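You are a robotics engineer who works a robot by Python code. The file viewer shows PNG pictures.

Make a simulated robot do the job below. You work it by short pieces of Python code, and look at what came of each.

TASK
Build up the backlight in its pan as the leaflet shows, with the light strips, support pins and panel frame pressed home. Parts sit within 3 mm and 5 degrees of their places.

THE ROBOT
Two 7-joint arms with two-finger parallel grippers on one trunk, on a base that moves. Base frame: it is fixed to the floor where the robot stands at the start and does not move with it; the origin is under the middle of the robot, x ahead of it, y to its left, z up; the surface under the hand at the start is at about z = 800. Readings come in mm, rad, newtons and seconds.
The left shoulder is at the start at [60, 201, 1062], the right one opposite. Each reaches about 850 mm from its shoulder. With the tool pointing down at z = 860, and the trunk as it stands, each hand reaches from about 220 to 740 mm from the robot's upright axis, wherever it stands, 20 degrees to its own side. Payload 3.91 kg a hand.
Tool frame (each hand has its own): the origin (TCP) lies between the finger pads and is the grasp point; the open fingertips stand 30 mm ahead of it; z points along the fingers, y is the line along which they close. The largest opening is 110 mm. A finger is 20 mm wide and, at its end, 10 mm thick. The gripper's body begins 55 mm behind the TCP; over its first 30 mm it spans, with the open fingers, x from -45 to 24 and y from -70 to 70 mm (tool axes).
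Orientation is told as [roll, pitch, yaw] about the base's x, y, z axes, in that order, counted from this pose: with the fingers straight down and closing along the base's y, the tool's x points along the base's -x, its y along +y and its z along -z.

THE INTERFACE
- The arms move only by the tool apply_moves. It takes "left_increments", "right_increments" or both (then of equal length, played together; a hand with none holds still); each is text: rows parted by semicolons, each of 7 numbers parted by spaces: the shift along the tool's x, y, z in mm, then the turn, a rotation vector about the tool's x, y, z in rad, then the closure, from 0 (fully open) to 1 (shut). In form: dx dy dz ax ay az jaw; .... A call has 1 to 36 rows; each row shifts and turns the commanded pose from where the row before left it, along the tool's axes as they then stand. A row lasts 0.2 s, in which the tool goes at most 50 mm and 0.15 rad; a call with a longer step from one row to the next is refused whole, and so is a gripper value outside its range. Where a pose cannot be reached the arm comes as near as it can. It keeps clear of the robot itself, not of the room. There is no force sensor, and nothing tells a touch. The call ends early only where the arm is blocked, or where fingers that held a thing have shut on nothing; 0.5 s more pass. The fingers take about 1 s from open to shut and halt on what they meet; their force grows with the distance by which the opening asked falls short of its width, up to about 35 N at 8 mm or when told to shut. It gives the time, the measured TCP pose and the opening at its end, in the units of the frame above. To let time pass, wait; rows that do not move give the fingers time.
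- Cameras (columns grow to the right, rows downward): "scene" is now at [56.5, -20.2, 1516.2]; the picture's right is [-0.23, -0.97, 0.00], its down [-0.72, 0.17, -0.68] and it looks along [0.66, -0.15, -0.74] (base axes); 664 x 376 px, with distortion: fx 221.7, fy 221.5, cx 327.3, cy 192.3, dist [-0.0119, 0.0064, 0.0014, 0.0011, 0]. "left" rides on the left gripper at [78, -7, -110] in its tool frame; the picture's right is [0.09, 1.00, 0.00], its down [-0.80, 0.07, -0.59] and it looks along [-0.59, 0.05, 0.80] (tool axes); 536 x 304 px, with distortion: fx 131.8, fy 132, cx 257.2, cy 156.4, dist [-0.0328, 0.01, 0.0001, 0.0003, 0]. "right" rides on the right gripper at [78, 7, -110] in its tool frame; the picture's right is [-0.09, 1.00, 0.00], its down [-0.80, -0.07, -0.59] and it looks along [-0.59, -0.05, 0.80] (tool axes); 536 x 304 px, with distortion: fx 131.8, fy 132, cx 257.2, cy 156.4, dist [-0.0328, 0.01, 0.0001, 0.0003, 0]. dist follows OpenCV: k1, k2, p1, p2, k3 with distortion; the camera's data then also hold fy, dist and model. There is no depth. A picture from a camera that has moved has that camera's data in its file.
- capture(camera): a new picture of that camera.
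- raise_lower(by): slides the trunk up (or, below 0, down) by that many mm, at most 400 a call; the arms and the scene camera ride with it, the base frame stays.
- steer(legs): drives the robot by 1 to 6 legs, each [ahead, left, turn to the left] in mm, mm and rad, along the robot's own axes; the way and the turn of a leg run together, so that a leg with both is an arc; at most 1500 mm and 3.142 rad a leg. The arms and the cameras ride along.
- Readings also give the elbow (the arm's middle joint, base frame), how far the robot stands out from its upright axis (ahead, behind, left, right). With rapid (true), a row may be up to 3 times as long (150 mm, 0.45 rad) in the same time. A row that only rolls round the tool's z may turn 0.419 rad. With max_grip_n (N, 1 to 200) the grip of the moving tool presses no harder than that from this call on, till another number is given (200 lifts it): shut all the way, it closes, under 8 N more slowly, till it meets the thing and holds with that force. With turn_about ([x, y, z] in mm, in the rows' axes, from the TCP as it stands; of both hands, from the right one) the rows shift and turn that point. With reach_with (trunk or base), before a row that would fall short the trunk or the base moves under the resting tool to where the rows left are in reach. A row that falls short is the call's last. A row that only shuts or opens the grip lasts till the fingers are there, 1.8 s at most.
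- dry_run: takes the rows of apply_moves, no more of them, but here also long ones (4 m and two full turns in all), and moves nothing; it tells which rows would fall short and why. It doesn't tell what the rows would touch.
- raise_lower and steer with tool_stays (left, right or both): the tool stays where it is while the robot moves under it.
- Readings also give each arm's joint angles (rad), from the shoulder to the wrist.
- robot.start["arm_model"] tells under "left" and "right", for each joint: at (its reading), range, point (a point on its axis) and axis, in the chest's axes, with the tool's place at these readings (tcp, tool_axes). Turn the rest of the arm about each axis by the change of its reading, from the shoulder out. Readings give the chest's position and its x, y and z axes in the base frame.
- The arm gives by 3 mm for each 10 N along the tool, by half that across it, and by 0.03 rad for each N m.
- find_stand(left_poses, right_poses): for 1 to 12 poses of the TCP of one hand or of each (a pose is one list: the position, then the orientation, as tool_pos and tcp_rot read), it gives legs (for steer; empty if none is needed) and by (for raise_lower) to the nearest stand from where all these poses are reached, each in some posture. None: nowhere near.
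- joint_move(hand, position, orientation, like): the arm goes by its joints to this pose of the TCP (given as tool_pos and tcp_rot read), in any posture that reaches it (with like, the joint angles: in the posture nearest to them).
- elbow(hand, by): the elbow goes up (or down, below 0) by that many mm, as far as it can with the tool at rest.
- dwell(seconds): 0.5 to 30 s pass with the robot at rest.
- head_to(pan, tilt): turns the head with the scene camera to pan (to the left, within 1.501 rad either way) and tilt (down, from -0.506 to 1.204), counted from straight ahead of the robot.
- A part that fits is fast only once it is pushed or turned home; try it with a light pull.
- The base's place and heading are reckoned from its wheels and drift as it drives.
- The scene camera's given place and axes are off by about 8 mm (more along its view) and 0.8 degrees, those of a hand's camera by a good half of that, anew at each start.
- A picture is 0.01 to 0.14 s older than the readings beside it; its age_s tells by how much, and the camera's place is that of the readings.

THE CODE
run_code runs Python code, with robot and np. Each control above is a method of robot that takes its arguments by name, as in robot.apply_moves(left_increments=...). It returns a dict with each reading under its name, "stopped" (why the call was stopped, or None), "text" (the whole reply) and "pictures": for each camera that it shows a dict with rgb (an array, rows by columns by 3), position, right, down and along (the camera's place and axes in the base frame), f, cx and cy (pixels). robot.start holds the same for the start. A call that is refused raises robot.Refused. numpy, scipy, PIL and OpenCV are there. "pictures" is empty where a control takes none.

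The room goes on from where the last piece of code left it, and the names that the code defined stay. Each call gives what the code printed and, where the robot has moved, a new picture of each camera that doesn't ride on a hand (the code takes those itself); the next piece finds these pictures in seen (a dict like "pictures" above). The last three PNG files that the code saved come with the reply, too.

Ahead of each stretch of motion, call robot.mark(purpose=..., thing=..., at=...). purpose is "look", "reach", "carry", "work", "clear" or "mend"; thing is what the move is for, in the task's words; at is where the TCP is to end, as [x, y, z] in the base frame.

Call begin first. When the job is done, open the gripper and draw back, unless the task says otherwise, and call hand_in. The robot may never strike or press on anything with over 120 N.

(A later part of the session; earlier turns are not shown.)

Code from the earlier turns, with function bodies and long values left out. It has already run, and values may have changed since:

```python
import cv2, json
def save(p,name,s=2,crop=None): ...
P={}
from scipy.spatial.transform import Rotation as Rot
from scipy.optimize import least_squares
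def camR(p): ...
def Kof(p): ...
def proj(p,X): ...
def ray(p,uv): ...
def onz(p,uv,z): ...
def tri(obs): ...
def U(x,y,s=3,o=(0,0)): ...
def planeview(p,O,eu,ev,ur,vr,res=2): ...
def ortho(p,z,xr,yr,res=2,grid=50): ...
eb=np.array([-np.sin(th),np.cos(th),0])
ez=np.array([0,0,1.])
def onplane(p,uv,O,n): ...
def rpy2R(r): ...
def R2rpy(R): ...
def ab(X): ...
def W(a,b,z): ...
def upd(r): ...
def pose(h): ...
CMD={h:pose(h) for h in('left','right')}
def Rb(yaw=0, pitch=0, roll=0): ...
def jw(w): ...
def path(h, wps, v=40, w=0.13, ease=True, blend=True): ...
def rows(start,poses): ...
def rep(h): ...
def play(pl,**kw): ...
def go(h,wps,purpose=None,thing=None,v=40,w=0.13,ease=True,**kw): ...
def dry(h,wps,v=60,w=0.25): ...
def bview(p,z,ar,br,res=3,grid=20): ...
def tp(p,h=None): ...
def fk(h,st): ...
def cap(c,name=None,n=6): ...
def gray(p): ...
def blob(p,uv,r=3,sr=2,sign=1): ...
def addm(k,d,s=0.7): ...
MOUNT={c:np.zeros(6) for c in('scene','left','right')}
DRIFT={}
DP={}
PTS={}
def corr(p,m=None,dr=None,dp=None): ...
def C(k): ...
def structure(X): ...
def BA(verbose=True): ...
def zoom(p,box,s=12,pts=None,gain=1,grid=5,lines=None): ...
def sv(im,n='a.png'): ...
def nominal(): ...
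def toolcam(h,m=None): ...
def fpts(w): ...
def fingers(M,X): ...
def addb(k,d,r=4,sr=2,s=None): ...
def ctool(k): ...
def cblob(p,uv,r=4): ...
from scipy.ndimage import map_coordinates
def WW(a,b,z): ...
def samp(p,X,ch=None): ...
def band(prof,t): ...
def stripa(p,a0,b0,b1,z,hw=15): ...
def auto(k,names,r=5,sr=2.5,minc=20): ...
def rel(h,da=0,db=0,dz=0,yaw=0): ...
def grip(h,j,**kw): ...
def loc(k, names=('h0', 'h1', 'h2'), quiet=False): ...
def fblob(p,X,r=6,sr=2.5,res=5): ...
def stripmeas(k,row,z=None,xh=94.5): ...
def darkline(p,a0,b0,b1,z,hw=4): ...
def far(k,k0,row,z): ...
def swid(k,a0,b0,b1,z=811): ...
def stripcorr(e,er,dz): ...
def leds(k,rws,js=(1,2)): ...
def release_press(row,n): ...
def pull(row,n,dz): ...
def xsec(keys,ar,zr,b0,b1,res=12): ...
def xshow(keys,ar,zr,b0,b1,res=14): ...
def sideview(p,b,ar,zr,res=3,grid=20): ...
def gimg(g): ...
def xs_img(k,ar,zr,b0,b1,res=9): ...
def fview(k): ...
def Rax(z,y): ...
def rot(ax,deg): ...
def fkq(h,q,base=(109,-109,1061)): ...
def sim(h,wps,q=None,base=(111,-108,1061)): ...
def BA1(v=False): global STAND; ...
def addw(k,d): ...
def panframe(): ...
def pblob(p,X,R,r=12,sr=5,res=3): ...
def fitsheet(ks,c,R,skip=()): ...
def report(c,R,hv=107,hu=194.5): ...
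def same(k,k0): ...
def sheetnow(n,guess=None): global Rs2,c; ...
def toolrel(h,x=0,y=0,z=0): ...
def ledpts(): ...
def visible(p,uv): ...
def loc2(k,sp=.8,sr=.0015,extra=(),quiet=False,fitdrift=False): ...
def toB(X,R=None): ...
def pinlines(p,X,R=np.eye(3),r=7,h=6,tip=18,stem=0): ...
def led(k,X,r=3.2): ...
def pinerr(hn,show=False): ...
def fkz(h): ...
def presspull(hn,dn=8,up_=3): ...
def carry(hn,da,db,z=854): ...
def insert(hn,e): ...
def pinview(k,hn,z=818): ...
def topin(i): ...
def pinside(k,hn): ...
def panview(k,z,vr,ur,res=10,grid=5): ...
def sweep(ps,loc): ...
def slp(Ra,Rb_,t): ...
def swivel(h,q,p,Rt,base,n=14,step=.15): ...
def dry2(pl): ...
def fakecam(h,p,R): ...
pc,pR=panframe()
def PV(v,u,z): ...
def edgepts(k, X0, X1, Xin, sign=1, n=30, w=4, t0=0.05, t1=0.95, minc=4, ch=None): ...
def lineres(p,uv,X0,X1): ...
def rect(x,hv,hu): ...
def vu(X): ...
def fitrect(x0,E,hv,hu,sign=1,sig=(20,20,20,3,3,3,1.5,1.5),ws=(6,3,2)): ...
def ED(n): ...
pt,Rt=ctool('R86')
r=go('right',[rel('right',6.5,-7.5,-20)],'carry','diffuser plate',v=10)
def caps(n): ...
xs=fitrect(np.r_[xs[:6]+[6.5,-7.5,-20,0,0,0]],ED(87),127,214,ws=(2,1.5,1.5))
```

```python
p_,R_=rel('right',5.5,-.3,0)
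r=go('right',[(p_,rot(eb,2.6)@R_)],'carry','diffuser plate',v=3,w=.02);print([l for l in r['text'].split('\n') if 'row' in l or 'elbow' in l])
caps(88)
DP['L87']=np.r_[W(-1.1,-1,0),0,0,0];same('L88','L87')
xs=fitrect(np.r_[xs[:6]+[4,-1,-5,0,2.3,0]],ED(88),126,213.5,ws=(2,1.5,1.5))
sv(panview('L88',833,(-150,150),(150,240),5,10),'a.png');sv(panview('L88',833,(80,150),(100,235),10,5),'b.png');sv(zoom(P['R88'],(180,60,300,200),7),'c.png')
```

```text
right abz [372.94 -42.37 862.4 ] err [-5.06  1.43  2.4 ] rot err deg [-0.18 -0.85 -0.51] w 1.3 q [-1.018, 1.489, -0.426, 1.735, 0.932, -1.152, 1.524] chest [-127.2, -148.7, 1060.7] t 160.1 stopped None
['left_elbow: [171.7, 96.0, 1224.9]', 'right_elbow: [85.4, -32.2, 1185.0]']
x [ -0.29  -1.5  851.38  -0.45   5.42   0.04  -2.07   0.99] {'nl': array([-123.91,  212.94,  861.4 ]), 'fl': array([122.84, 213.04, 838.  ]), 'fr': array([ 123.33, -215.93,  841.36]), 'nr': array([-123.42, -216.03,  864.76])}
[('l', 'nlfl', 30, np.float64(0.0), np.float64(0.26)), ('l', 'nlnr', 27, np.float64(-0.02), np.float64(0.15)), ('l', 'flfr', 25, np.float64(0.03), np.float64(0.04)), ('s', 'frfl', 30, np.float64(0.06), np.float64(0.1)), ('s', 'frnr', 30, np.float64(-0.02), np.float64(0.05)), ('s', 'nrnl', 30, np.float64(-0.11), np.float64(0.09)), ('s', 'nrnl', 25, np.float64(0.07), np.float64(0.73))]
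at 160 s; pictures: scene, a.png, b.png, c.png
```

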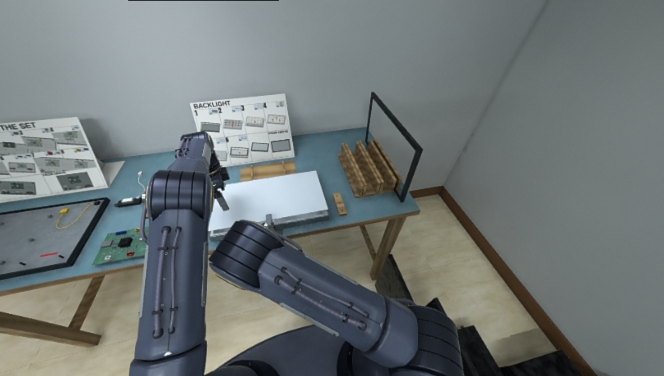

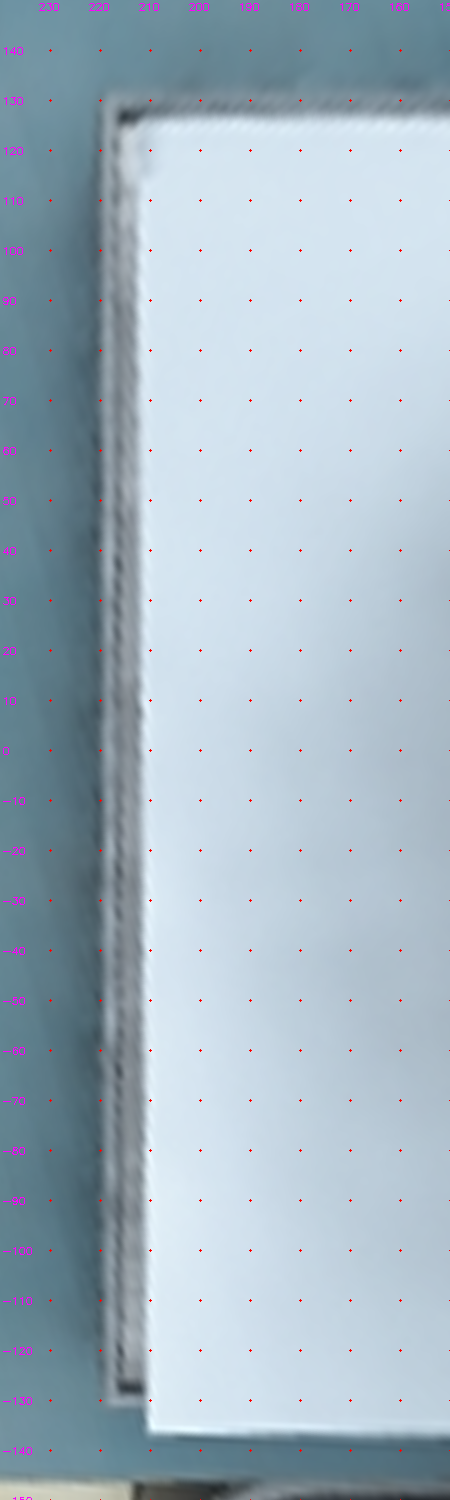

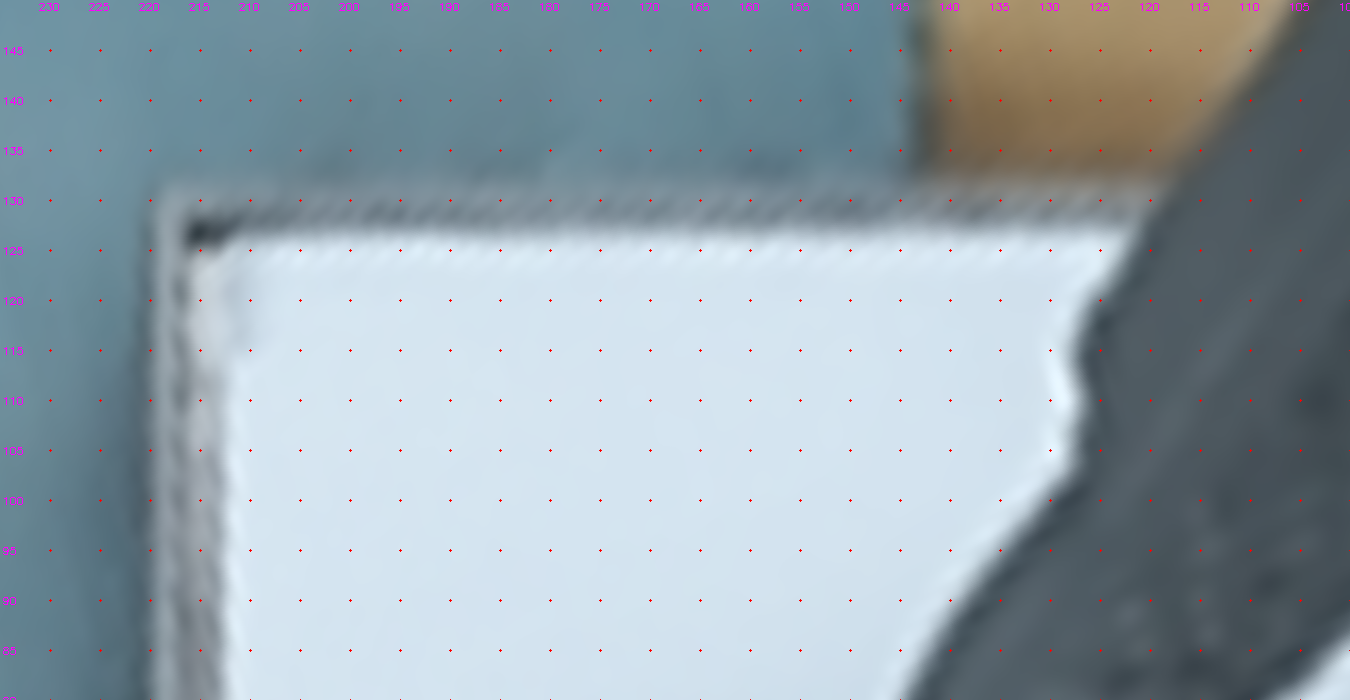

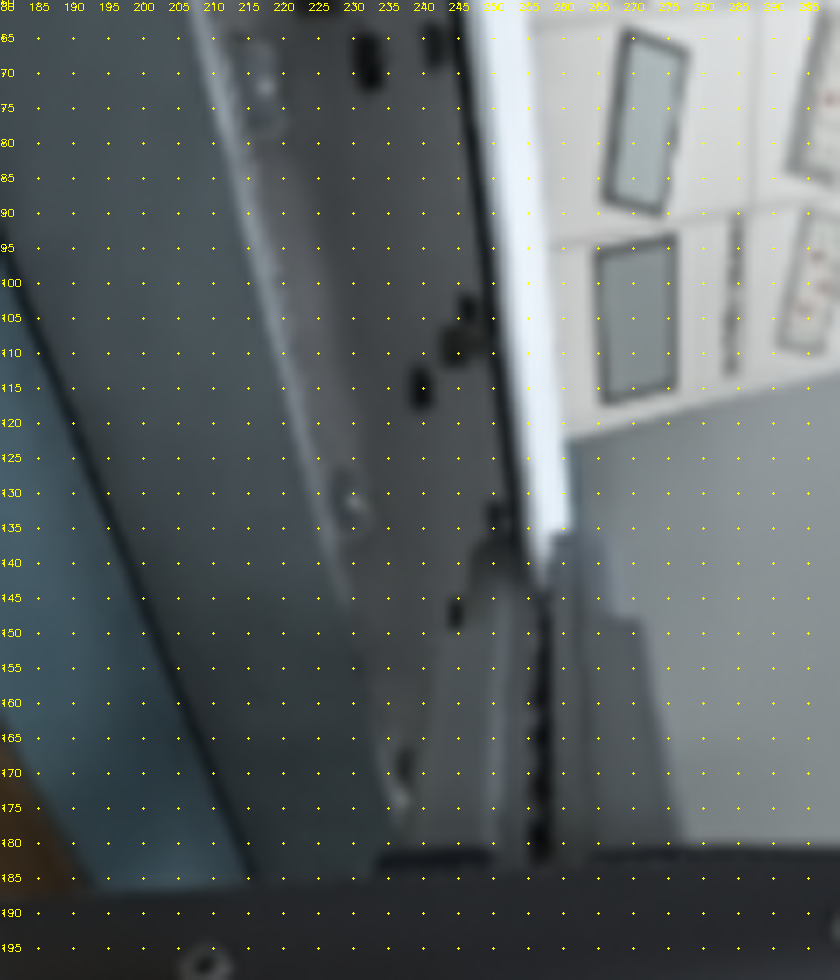

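```python
for k,z in(('S84',830),('R84',830),('S83',830)):
    for e,(A,B) in dict(r=((-120,-216),(120,-216)),l=((-120,216),(120,216)),f=((128,-200),(128,200))).items():
        uv=edgepts(k,PV(*A,z),PV(*B,z),PV(0,0,z),1,30,2)
        if len(uv)>3: X=np.array([vu(x) for x in onz(C(k),uv,z)]);print(k,e,np.median(X,0))
for k,zn,zf in(('S86',882,859.5),('S87',862.5,840),('S88',862.5,832)):
    uv=edgepts(k,PV(-125,-215+(6 if k=='S86' else 0),zn),PV(125,-215+(6 if k=='S86' else 0),zf),PV(0,0,850),1,10,2);n=np.cross(pR[:,1],PV(-125,0,zn)-PV(125,0,zf))
    print(k,np.array([vu(onplane(C(k),q,PV(125,0,zf),n))[1] for q in uv]))
    uv=edgepts(k,PV(122,-200,zf),PV(122,100,zf),PV(0,0,850),1,10,2);print(k,np.array([vu(x)[0] for x in onz(C(k),uv,zf)]))
im=panview('L88',832,(100,140),(150,225),16,5).astype(float);sv(np.clip((im-170)*3,0,255).astype(np.uint8),'a.png')
sv(panview('S88',832,(-150,160),(-250,100),4,20),'b.png')
```

```text
S84 r [   0.08 -216.5   830.  ]
S84 l [  0.28 216.39 830.  ]
S84 f [129.07   0.07 830.  ]
R84 r [  -0.15 -216.37  830.  ]
R84 l [  1.59 218.75 830.  ]
R84 f [130.78   1.29 830.  ]
S83 r [   0.17 -217.65  830.  ]
S83 l [ -0.18 215.51 830.  ]
S83 f [126.96  -0.04 830.  ]
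S86 [-208.52 -208.25 -208.26 -208.85 -208.72 -208.65 -208.38 -208.95 -209.27 -208.76]
S86 [118.46 119.22 118.35 117.64 117.85 118.89 118.99 118.05 117.54 119.08]
S87 [-214.66 -215.25 -215.07 -214.58 -215.27 -215.2  -215.15 -215.14 -215.41 -215.56]
S87 [122.94 123.34 124.58 124.34 124.14 122.72 122.92 123.66 123.48 122.95]
S88 [-216.59 -216.94 -216.94 -216.75 -217.17 -217.51 -217.19 -216.83 -217.39 -217.94]
S88 [132.55 132.82 133.6  133.68 132.13 131.46 130.89 131.52 131.6  130.79]
at 160 s; pictures: a.png, b.png
```

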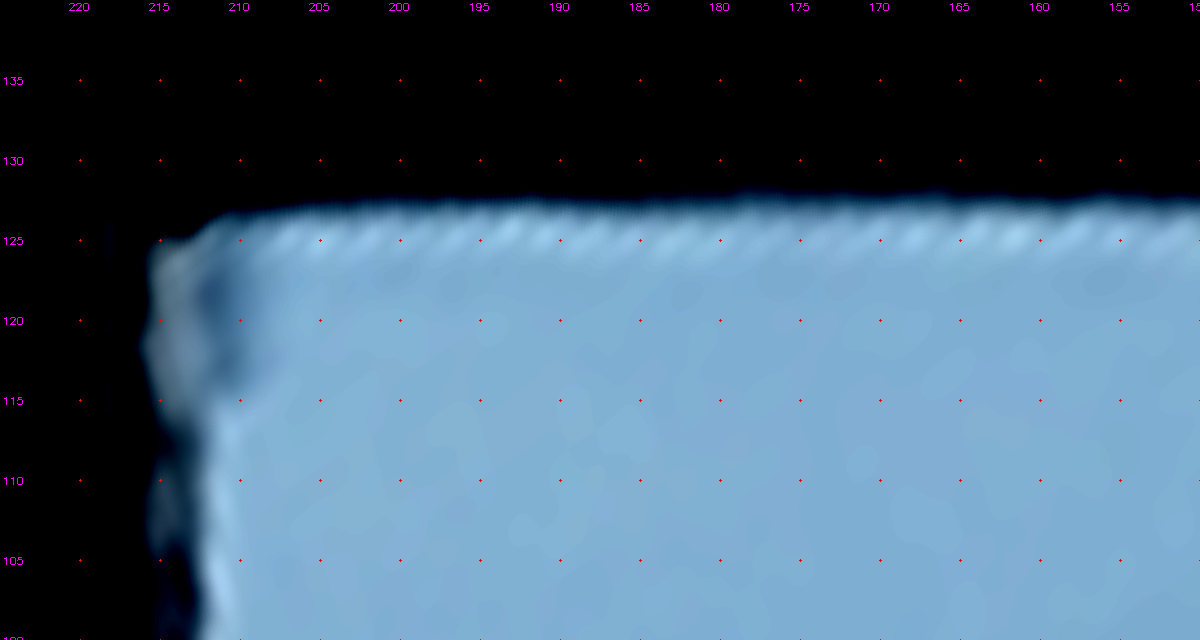

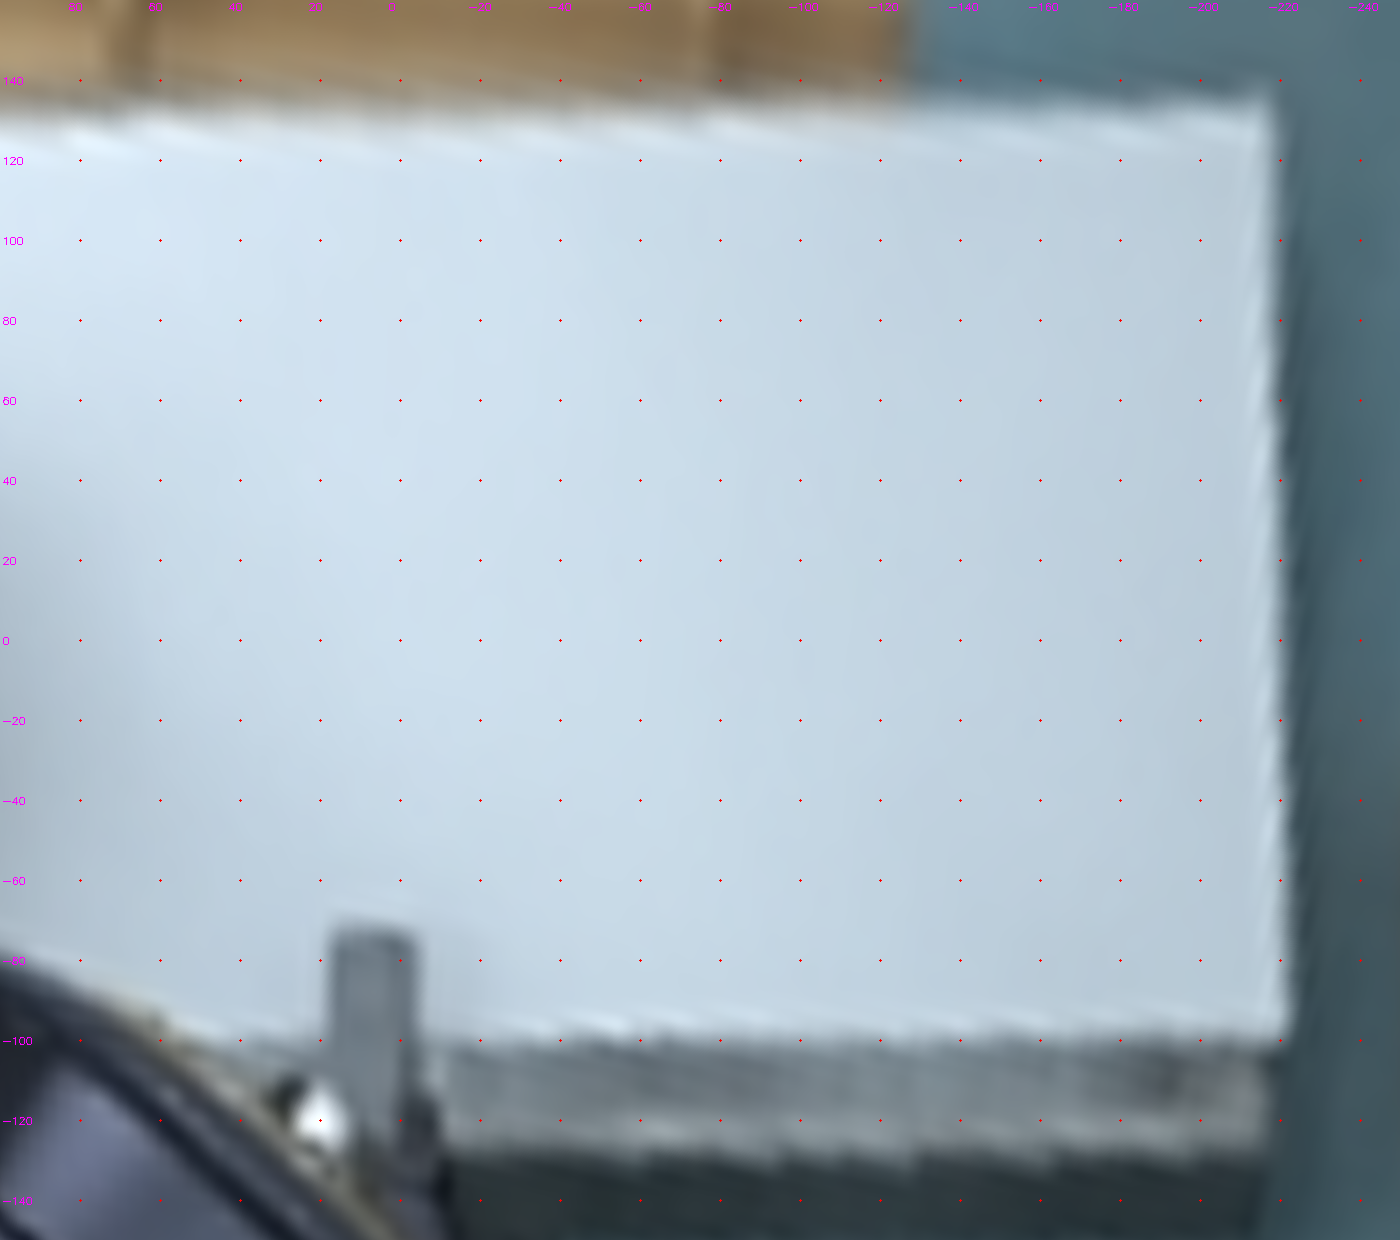

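```python
def farview(k,v=126,zr=(815,865),ur=(-230,170),res=3,zs=4):
    im=planeview(C(k),PV(v,0,0),-pR[:,1],-ez/zs,(-ur[1],-ur[0]),(-zr[1]*zs,-zr[0]*zs),res).copy()
    for z in range(zr[0],zr[1],5):
        y=int((zr[1]-z)*zs*res);cv2.putText(im,str(z),(0,y+3),0,.35,(255,0,255),1)
        for u in range(ur[0],ur[1],20): cv2.circle(im,(int((ur[1]-u)*res),y),1,(255,0,0),-1)
    for u in range(ur[0],ur[1],20): cv2.putText(im,str(u),(int((ur[1]-u)*res)-10,10),0,.35,(255,0,255),1)
    return im
sv(np.vstack([farview(k,zr=(820,865),zs=3) for k in('R86','R87','R88')]),'a.png')
```

```text
at 160 s; pictures: a.png
```

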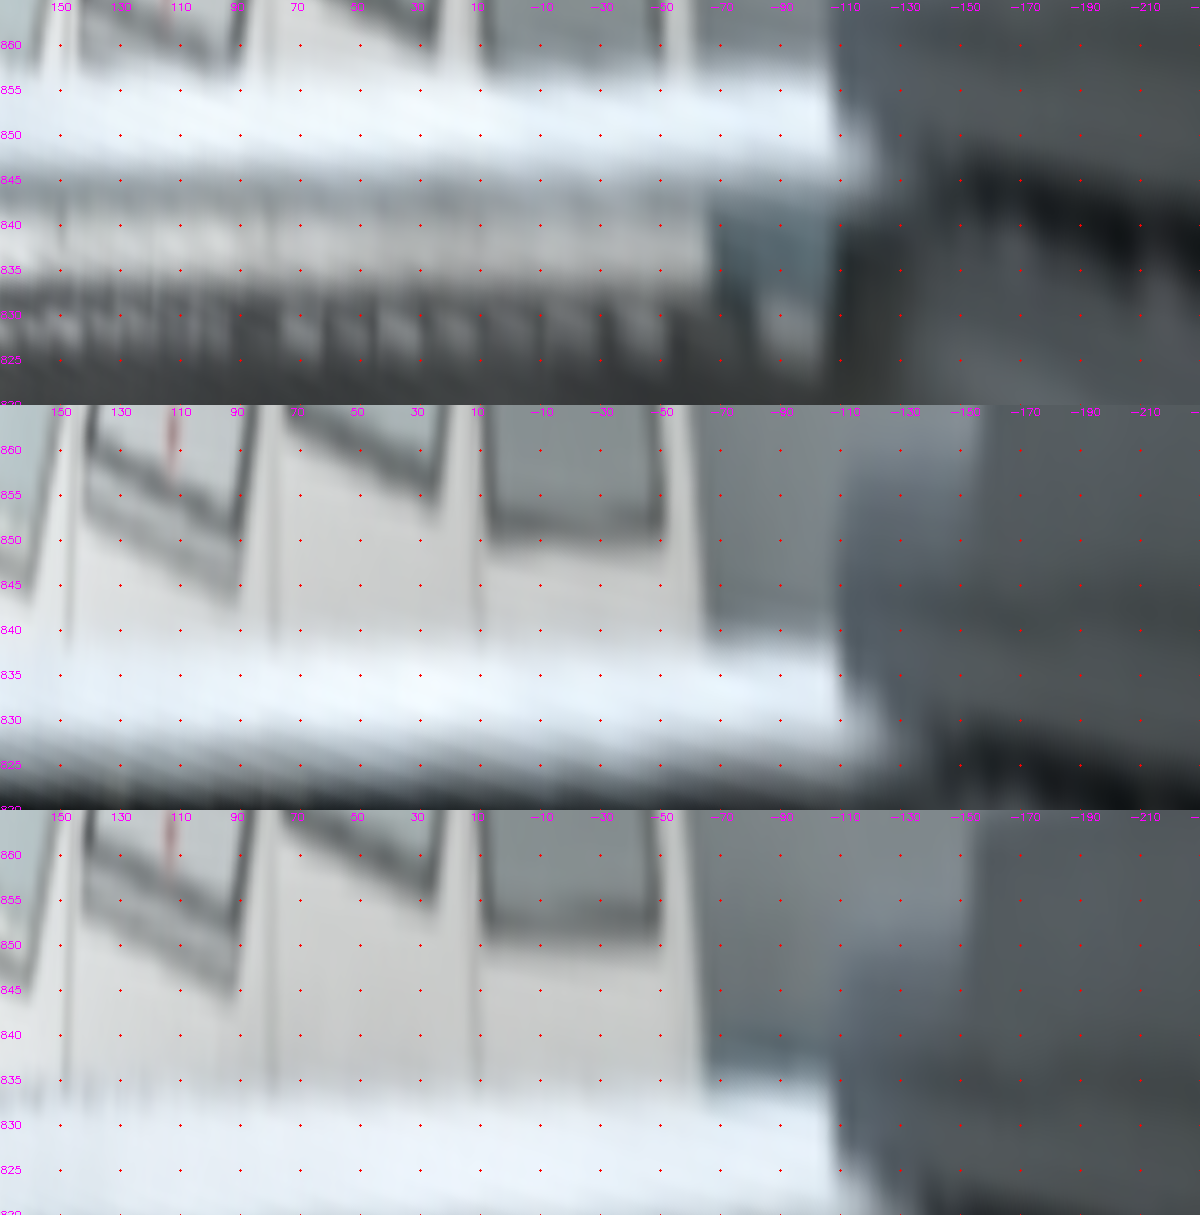

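```python
p0_,R_=CMD['right'];p_=p0_+W(-1,2.6,0)
r=go('right',[(p0_+W(0,.5,0),rot(eb,-1.8)@R_),(p_,rot(eb,-1.8)@R_,None,1.2),(p_,R_)],'carry','diffuser plate',v=3,w=.02)
caps(89);same('L89','L87')
def chk(n,zn,zf):
    k='S%d'%n
    uv=edgepts(k,PV(-125,-215,zn),PV(125,-215,zf),PV(0,0,850),1,10,2);nn=np.cross(pR[:,1],PV(-125,0,zn)-PV(125,0,zf))
    print('S right',np.array([vu(onplane(C(k),q,PV(125,0,zf),nn))[1] for q in uv]))
    uv=edgepts(k,PV(127,-200,zf),PV(127,100,zf),PV(0,0,850),1,10,2);print('S far',np.array([vu(x)[0] for x in onz(C(k),uv,zf)]))
    k='L%d'%n
    uv=edgepts(k,PV(-125,214,zn),PV(125,214,zf),PV(0,0,850),1,10,2);print('L left',np.array([vu(onplane(C(k),q,PV(125,0,zf),nn))[1] for q in uv]))
    uv=edgepts(k,PV(-125,210,zn),PV(-125,60,zn),PV(0,0,850),1,10,4);print('L near',np.array([vu(x)[0] for x in onz(C(k),uv,zn)]))
    uv=edgepts(k,PV(127,210,zf),PV(127,125,zf),PV(0,0,850),1,10,2);print('L far',np.array([vu(x)[0] for x in onz(C(k),uv,zf)]))
chk(88,862.5,832);chk(89,862.5,832)
sv(panview('L89',833,(-150,150),(150,240),5,10),'a.png');sv(np.vstack([farview(k,zr=(820,865),zs=3) for k in('R88','R89')]),'b.png')
```

```text
right abz [372.13 -40.39 861.8 ] err [-4.87  0.81  1.8 ] rot err deg [-0.   -0.91 -0.46] w 1.3 q [-1.016, 1.491, -0.422, 1.73, 0.932, -1.154, 1.522] chest [-127.1, -148.7, 1060.7] t 161.7 stopped None
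S right [-216.59 -216.94 -216.94 -216.75 -217.17 -217.51 -217.19 -216.83 -217.39 -217.94]
S far [132.49 132.81 133.61 133.66 132.13 131.44 130.87 131.54 131.53 130.72]
L left [212.86 212.94 212.82 212.84 212.86 212.77 212.78 212.79 212.89 215.85]
L near [-123.29 -123.01 -123.41 -123.79 -123.73 -123.64 -124.22 -131.68 -132.89]
L far [127.07 127.46 127.35 127.36 127.57 127.46 127.57 127.73 127.7  127.78]
S right [-213.76 -214.09 -214.16 -213.74 -214.22 -214.33 -214.5  -214.89 -215.03 -215.37]
S far [129.29 129.05 130.29 129.95 128.74 127.67 128.02 129.96 130.15 128.37]
L left [214.93 214.88 215.12 215.18 215.3  215.4  215.32 215.39 215.61 215.64]
L near [-123.33 -123.75 -123.64 -123.84 -123.95 -123.65 -124.14 -131.61 -132.89]
L far [126.82 127.03 126.79 126.75 126.96 126.77 126.94 126.94 127.08 126.79]
at 162 s; pictures: scene, a.png, b.png
```

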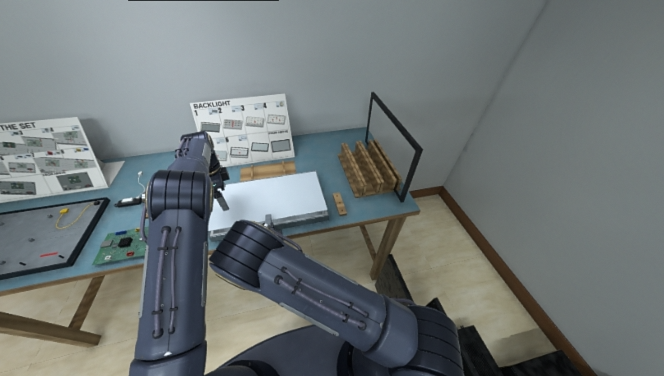

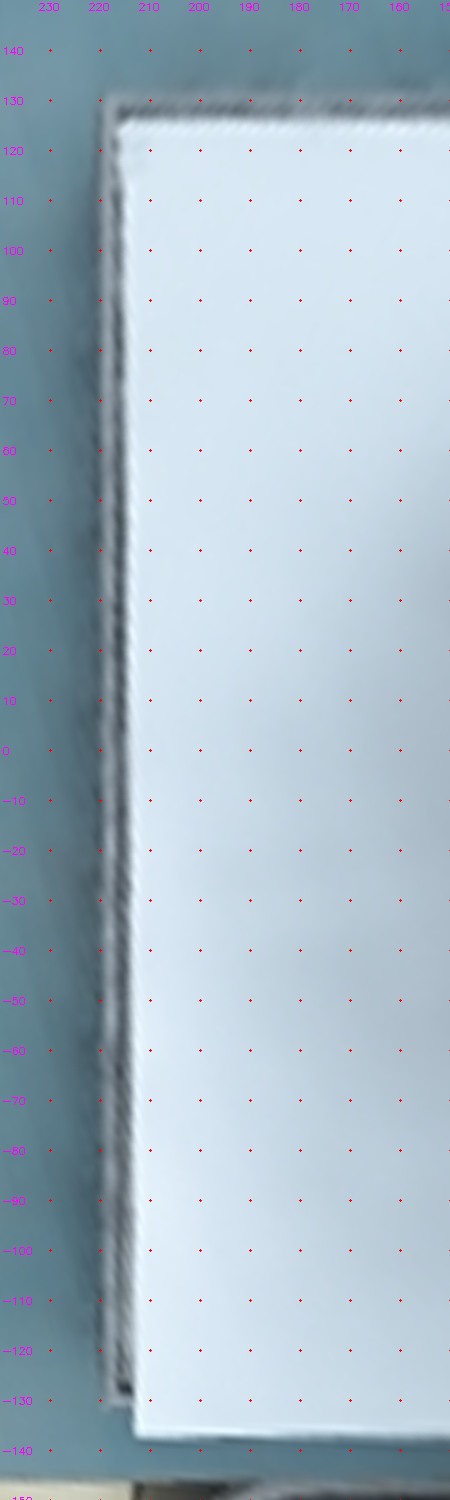

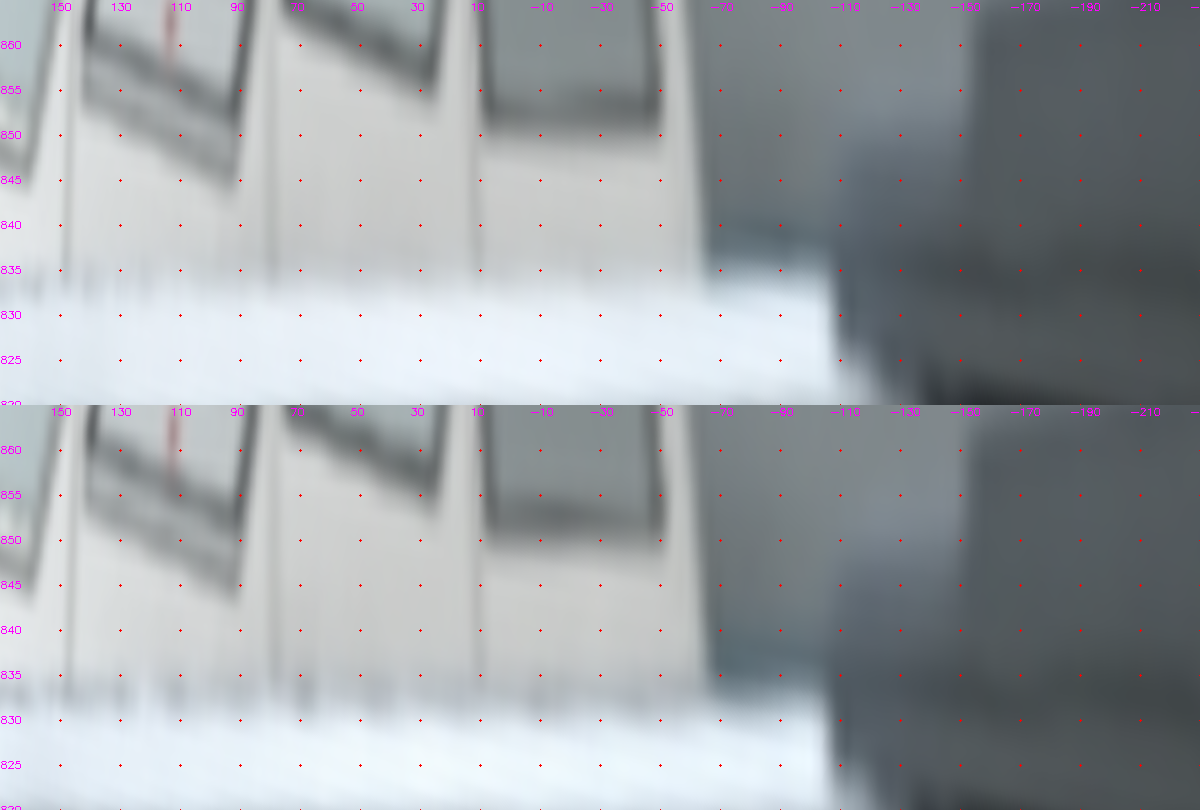

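```python
p0_,R0_=CMD['right'];cl=np.array([0,-12,10.]);c0=p0_+R0_@cl;j=jw(24)
ps=[(p0_,R0_,j)]
for t in [.06,.2,.4,.6,.8,.94,1]:
    R=rot(eb,32*t)@R0_;ps.append((c0+W(.5*t,0,5*min(1,t*1.5))-R@cl,R,j))
dry2({'right':ps})
def lastrow(r): print([l for l in r['text'].split('\n') if 'row' in l or 'elbow' in l or 'stopp' in l])
robot.mark(purpose='clear',thing='diffuser plate',at=[float(x) for x in ps[-1][0]])
r=play({'right':ps});lastrow(r)
caps(90);same('L90','L87');chk(90,855.5,832)
pt,Rt=ctool('R90');print(vu(pt+Rt@cl),vu(pt+Rt@[0,-12,30]),vu(pt+Rt@[0,-22,30]))
sv(panview('L90',833,(-150,150),(150,240),5,10),'a.png');sv(zoom(P['R90'],(150,60,330,200),7,gain=1.5),'b.png')
```

```text
8 every row is in reach
right abz [380.19 -40.06 868.8 ] err [-5.58  1.14  1.4 ] rot err deg [-0.06 -0.54 -0.29] w 24.6 q [-0.948, 1.187, -0.415, 1.707, 1.229, -0.48, 0.988] chest [-126.9, -148.8, 1061.2] t 164.1 stopped None
['left_elbow: [169.4, 98.8, 1222.6]', 'right_elbow: [106.6, -94.5, 1267.0]']
S right [-213.56 -214.07 -213.5  -213.49 -214.12 -213.89 -214.1  -214.47 -215.22 -215.01]
S far [129.41 129.67 130.39 133.28 130.43 130.34 128.43]
L left [215.59 215.63 215.83 215.77 215.72 215.98 215.87 215.89 215.9  216.32]
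L near [-124.09 -124.46 -124.66 -124.27 -124.72 -124.25 -124.2  -124.64]
L far [127.13 127.41 127.26 127.13 127.41 127.32 127.26 127.32 127.4  127.31]
[-123.71    5.69  852.16] [-108.2     5.65  839.53] [-114.52    5.66  831.77]
at 164 s; pictures: scene, a.png, b.png
```

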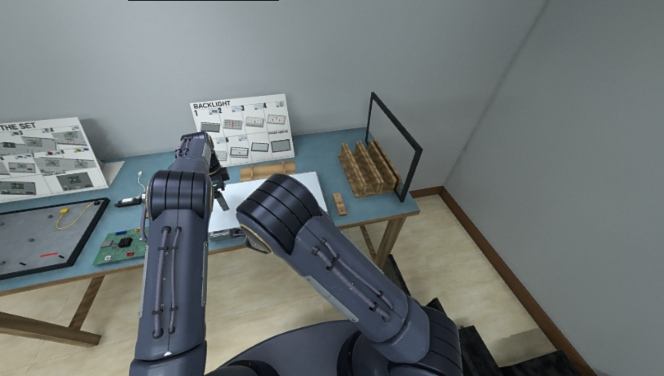

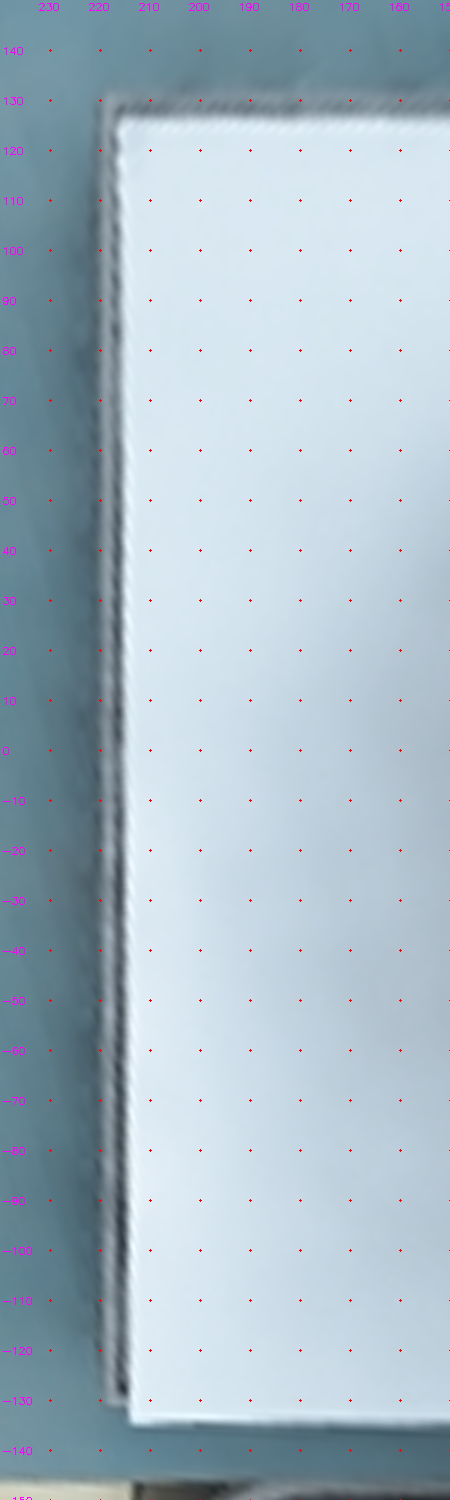

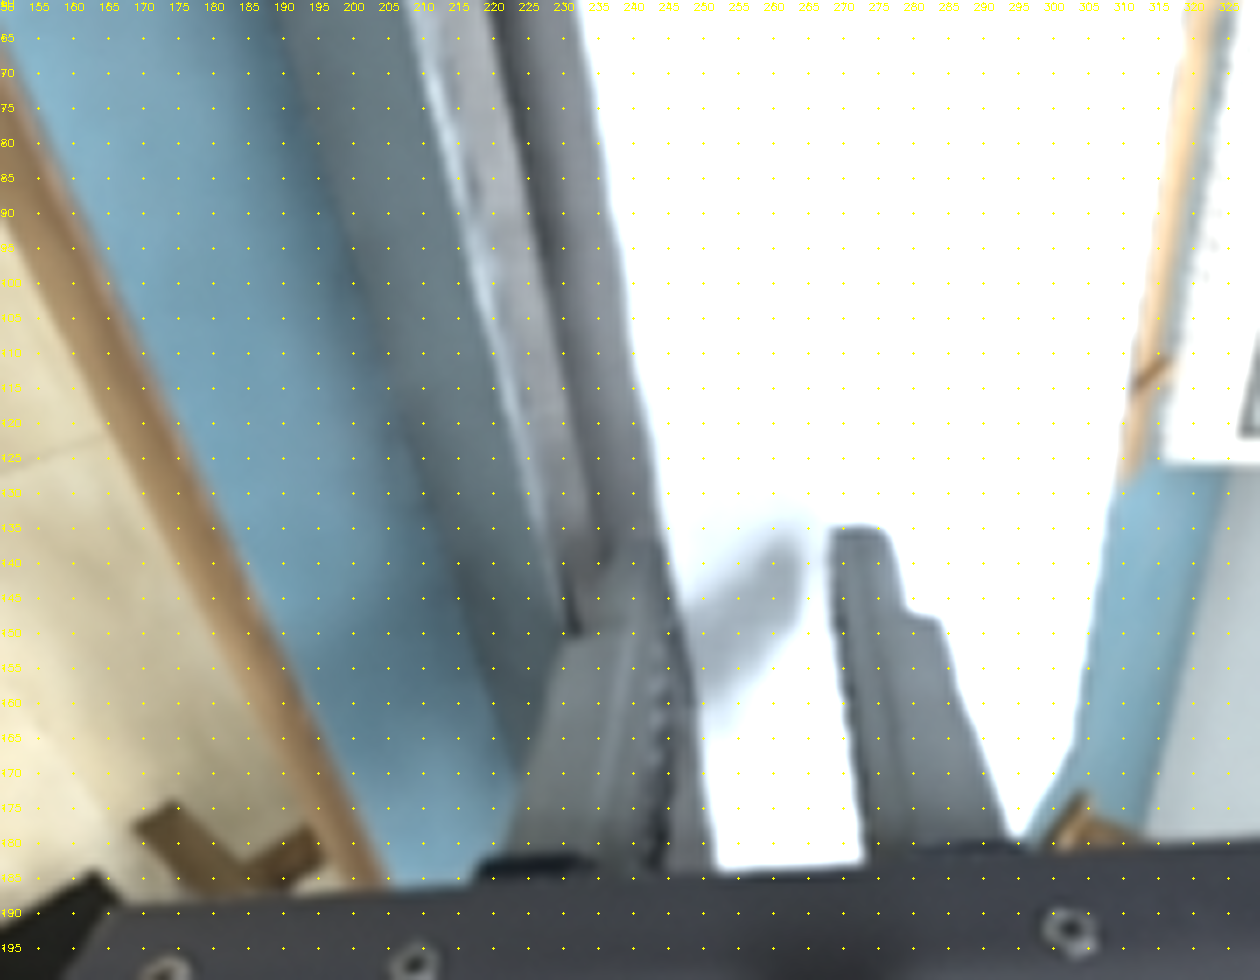

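```python
r=go('right',[rel('right',-10,-.8,3.5)],'clear','diffuser plate',v=3);lastrow(r)
caps(91);same('L91','L87');chk(91,850,832)
pt,Rt=ctool('R91');print(vu(pt+Rt@cl),vu(pt+Rt@[0,-12,30]),vu(pt+Rt@[0,-22,30]))
sv(panview('L91',833,(-150,150),(150,240),5,10),'a.png');sv(zoom(P['R91'],(150,60,330,200),7,gain=1.2),'b.png')
```

```text
right abz [372.15 -40.71 872.1 ] err [-3.62  1.29  1.2 ] rot err deg [-0.06 -0.59 -0.4 ] w 24.6 q [-0.963, 1.171, -0.41, 1.737, 1.223, -0.494, 1.002] chest [-126.9, -148.7, 1061.2] t 165.6 stopped None
['left_elbow: [169.4, 98.8, 1222.6]', 'right_elbow: [104.4, -95.8, 1272.7]']
S right [-214.22 -214.43 -214.06 -213.55 -214.52 -214.29 -214.15 -214.62 -215.48 -215.42]
S far [129.55 129.56 130.33 142.14 129.98 130.21 128.25]
L left [215.29 215.32 215.45 215.6  215.49 215.76 215.66 215.59 215.76 216.28]
L near [-125.32 -125.74 -126.03 -125.63 -125.66 -126.04 -125.27 -125.42]
L far [126.99 127.21 126.93 127.04 127.2  127.01 127.02 127.19 127.18 127.06]
[-133.29    4.5   856.3 ] [-117.74    4.46  843.72] [-124.03    4.47  835.94]
at 166 s; pictures: scene, a.png, b.png
```

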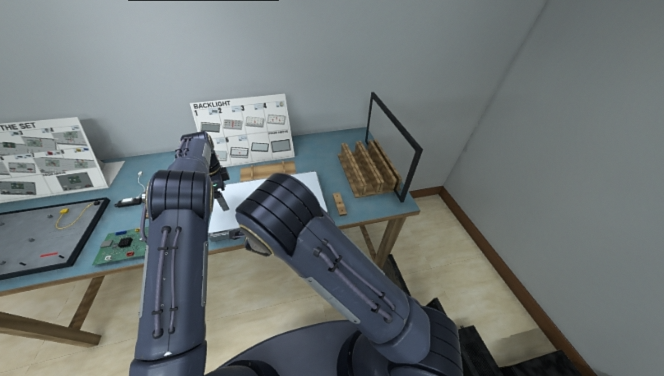

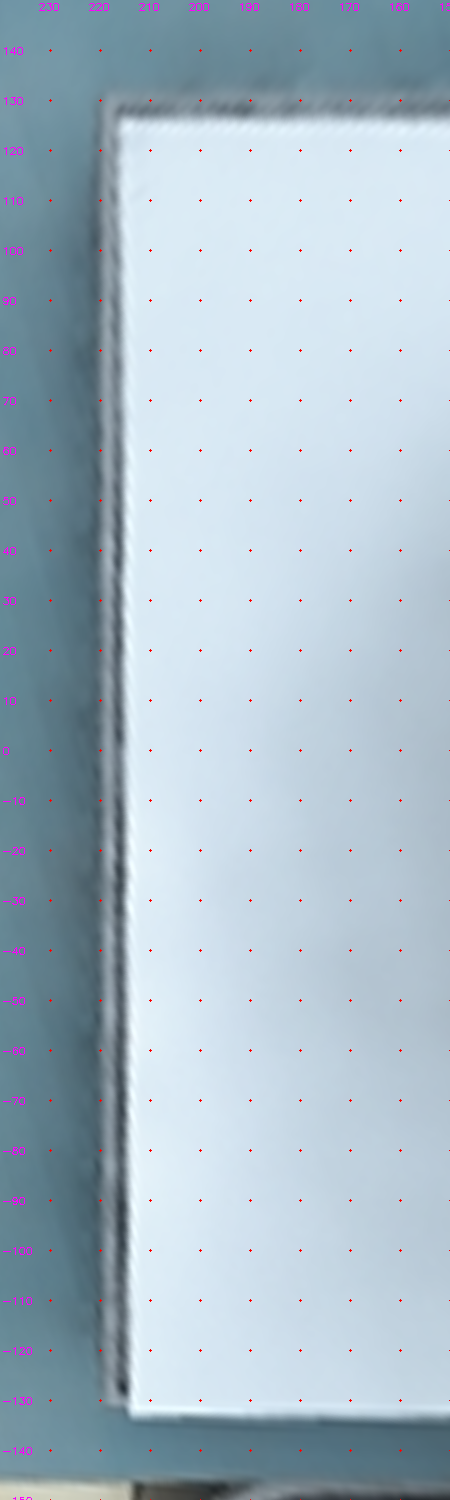

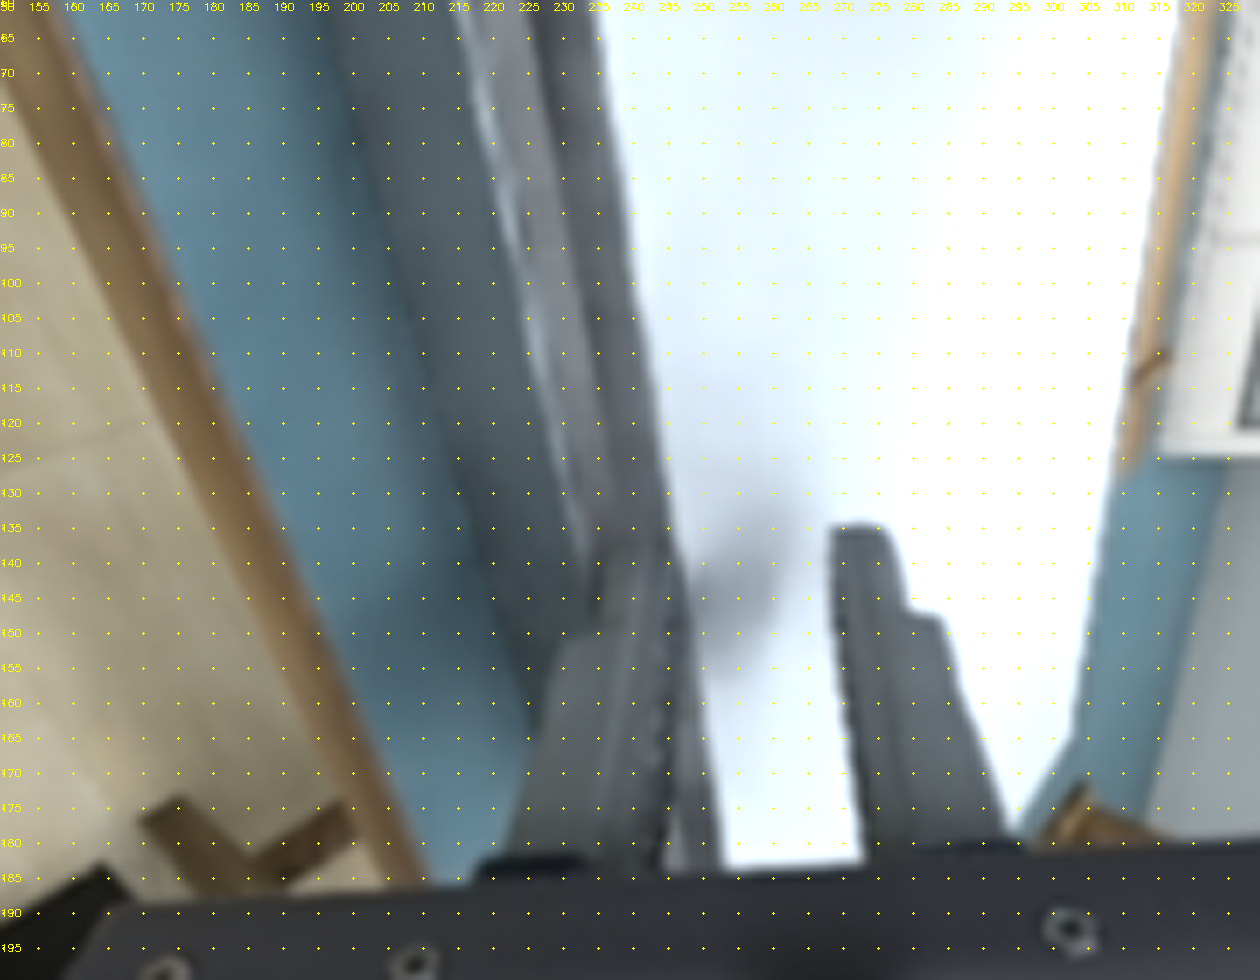

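```python
p_,R_=rel('right',-11,-.8,-.8)
r=go('right',[(p_,R_,None,2.5),(p_+W(-8,0,0),R_,None,6)],'clear','diffuser plate',v=3);lastrow(r)
caps(92);same('L92','L87');chk(92,832,832)
sv(panview('L92',833,(-150,150),(50,240),5,10),'a.png');save(P['R92'],'b.png',3)
```

```text
right abz [351.7  -42.06 873.7 ] err [-5.07  0.74  3.6 ] rot err deg [-0.12 -0.65 -0.17] w 24.4 q [-0.988, 1.15, -0.391, 1.799, 1.199, -0.531, 1.051] chest [-127.0, -148.8, 1061.2] t 167.5 stopped None
['left_elbow: [169.4, 98.8, 1222.6]', 'right_elbow: [92.7, -98.6, 1278.7]']
S right [-217.95 -216.13 -216.28 -215.58 -216.16 -216.25 -215.58 -216.17 -216.22 -215.39]
S far [129.82 130.04 130.21 143.   130.11 129.42 127.88]
L left [215.46 215.27 215.55 215.39 215.51 215.88 215.93 215.72 216.13 216.11]
L near [-127.26 -126.62 -126.73 -126.89 -127.04 -126.95 -127.11 -127.28 -127.86]
L far [127.01 127.23 127.   127.03 127.27 127.07 127.01 127.24 127.28 127.18]
at 167 s; pictures: scene, a.png, b.png
```

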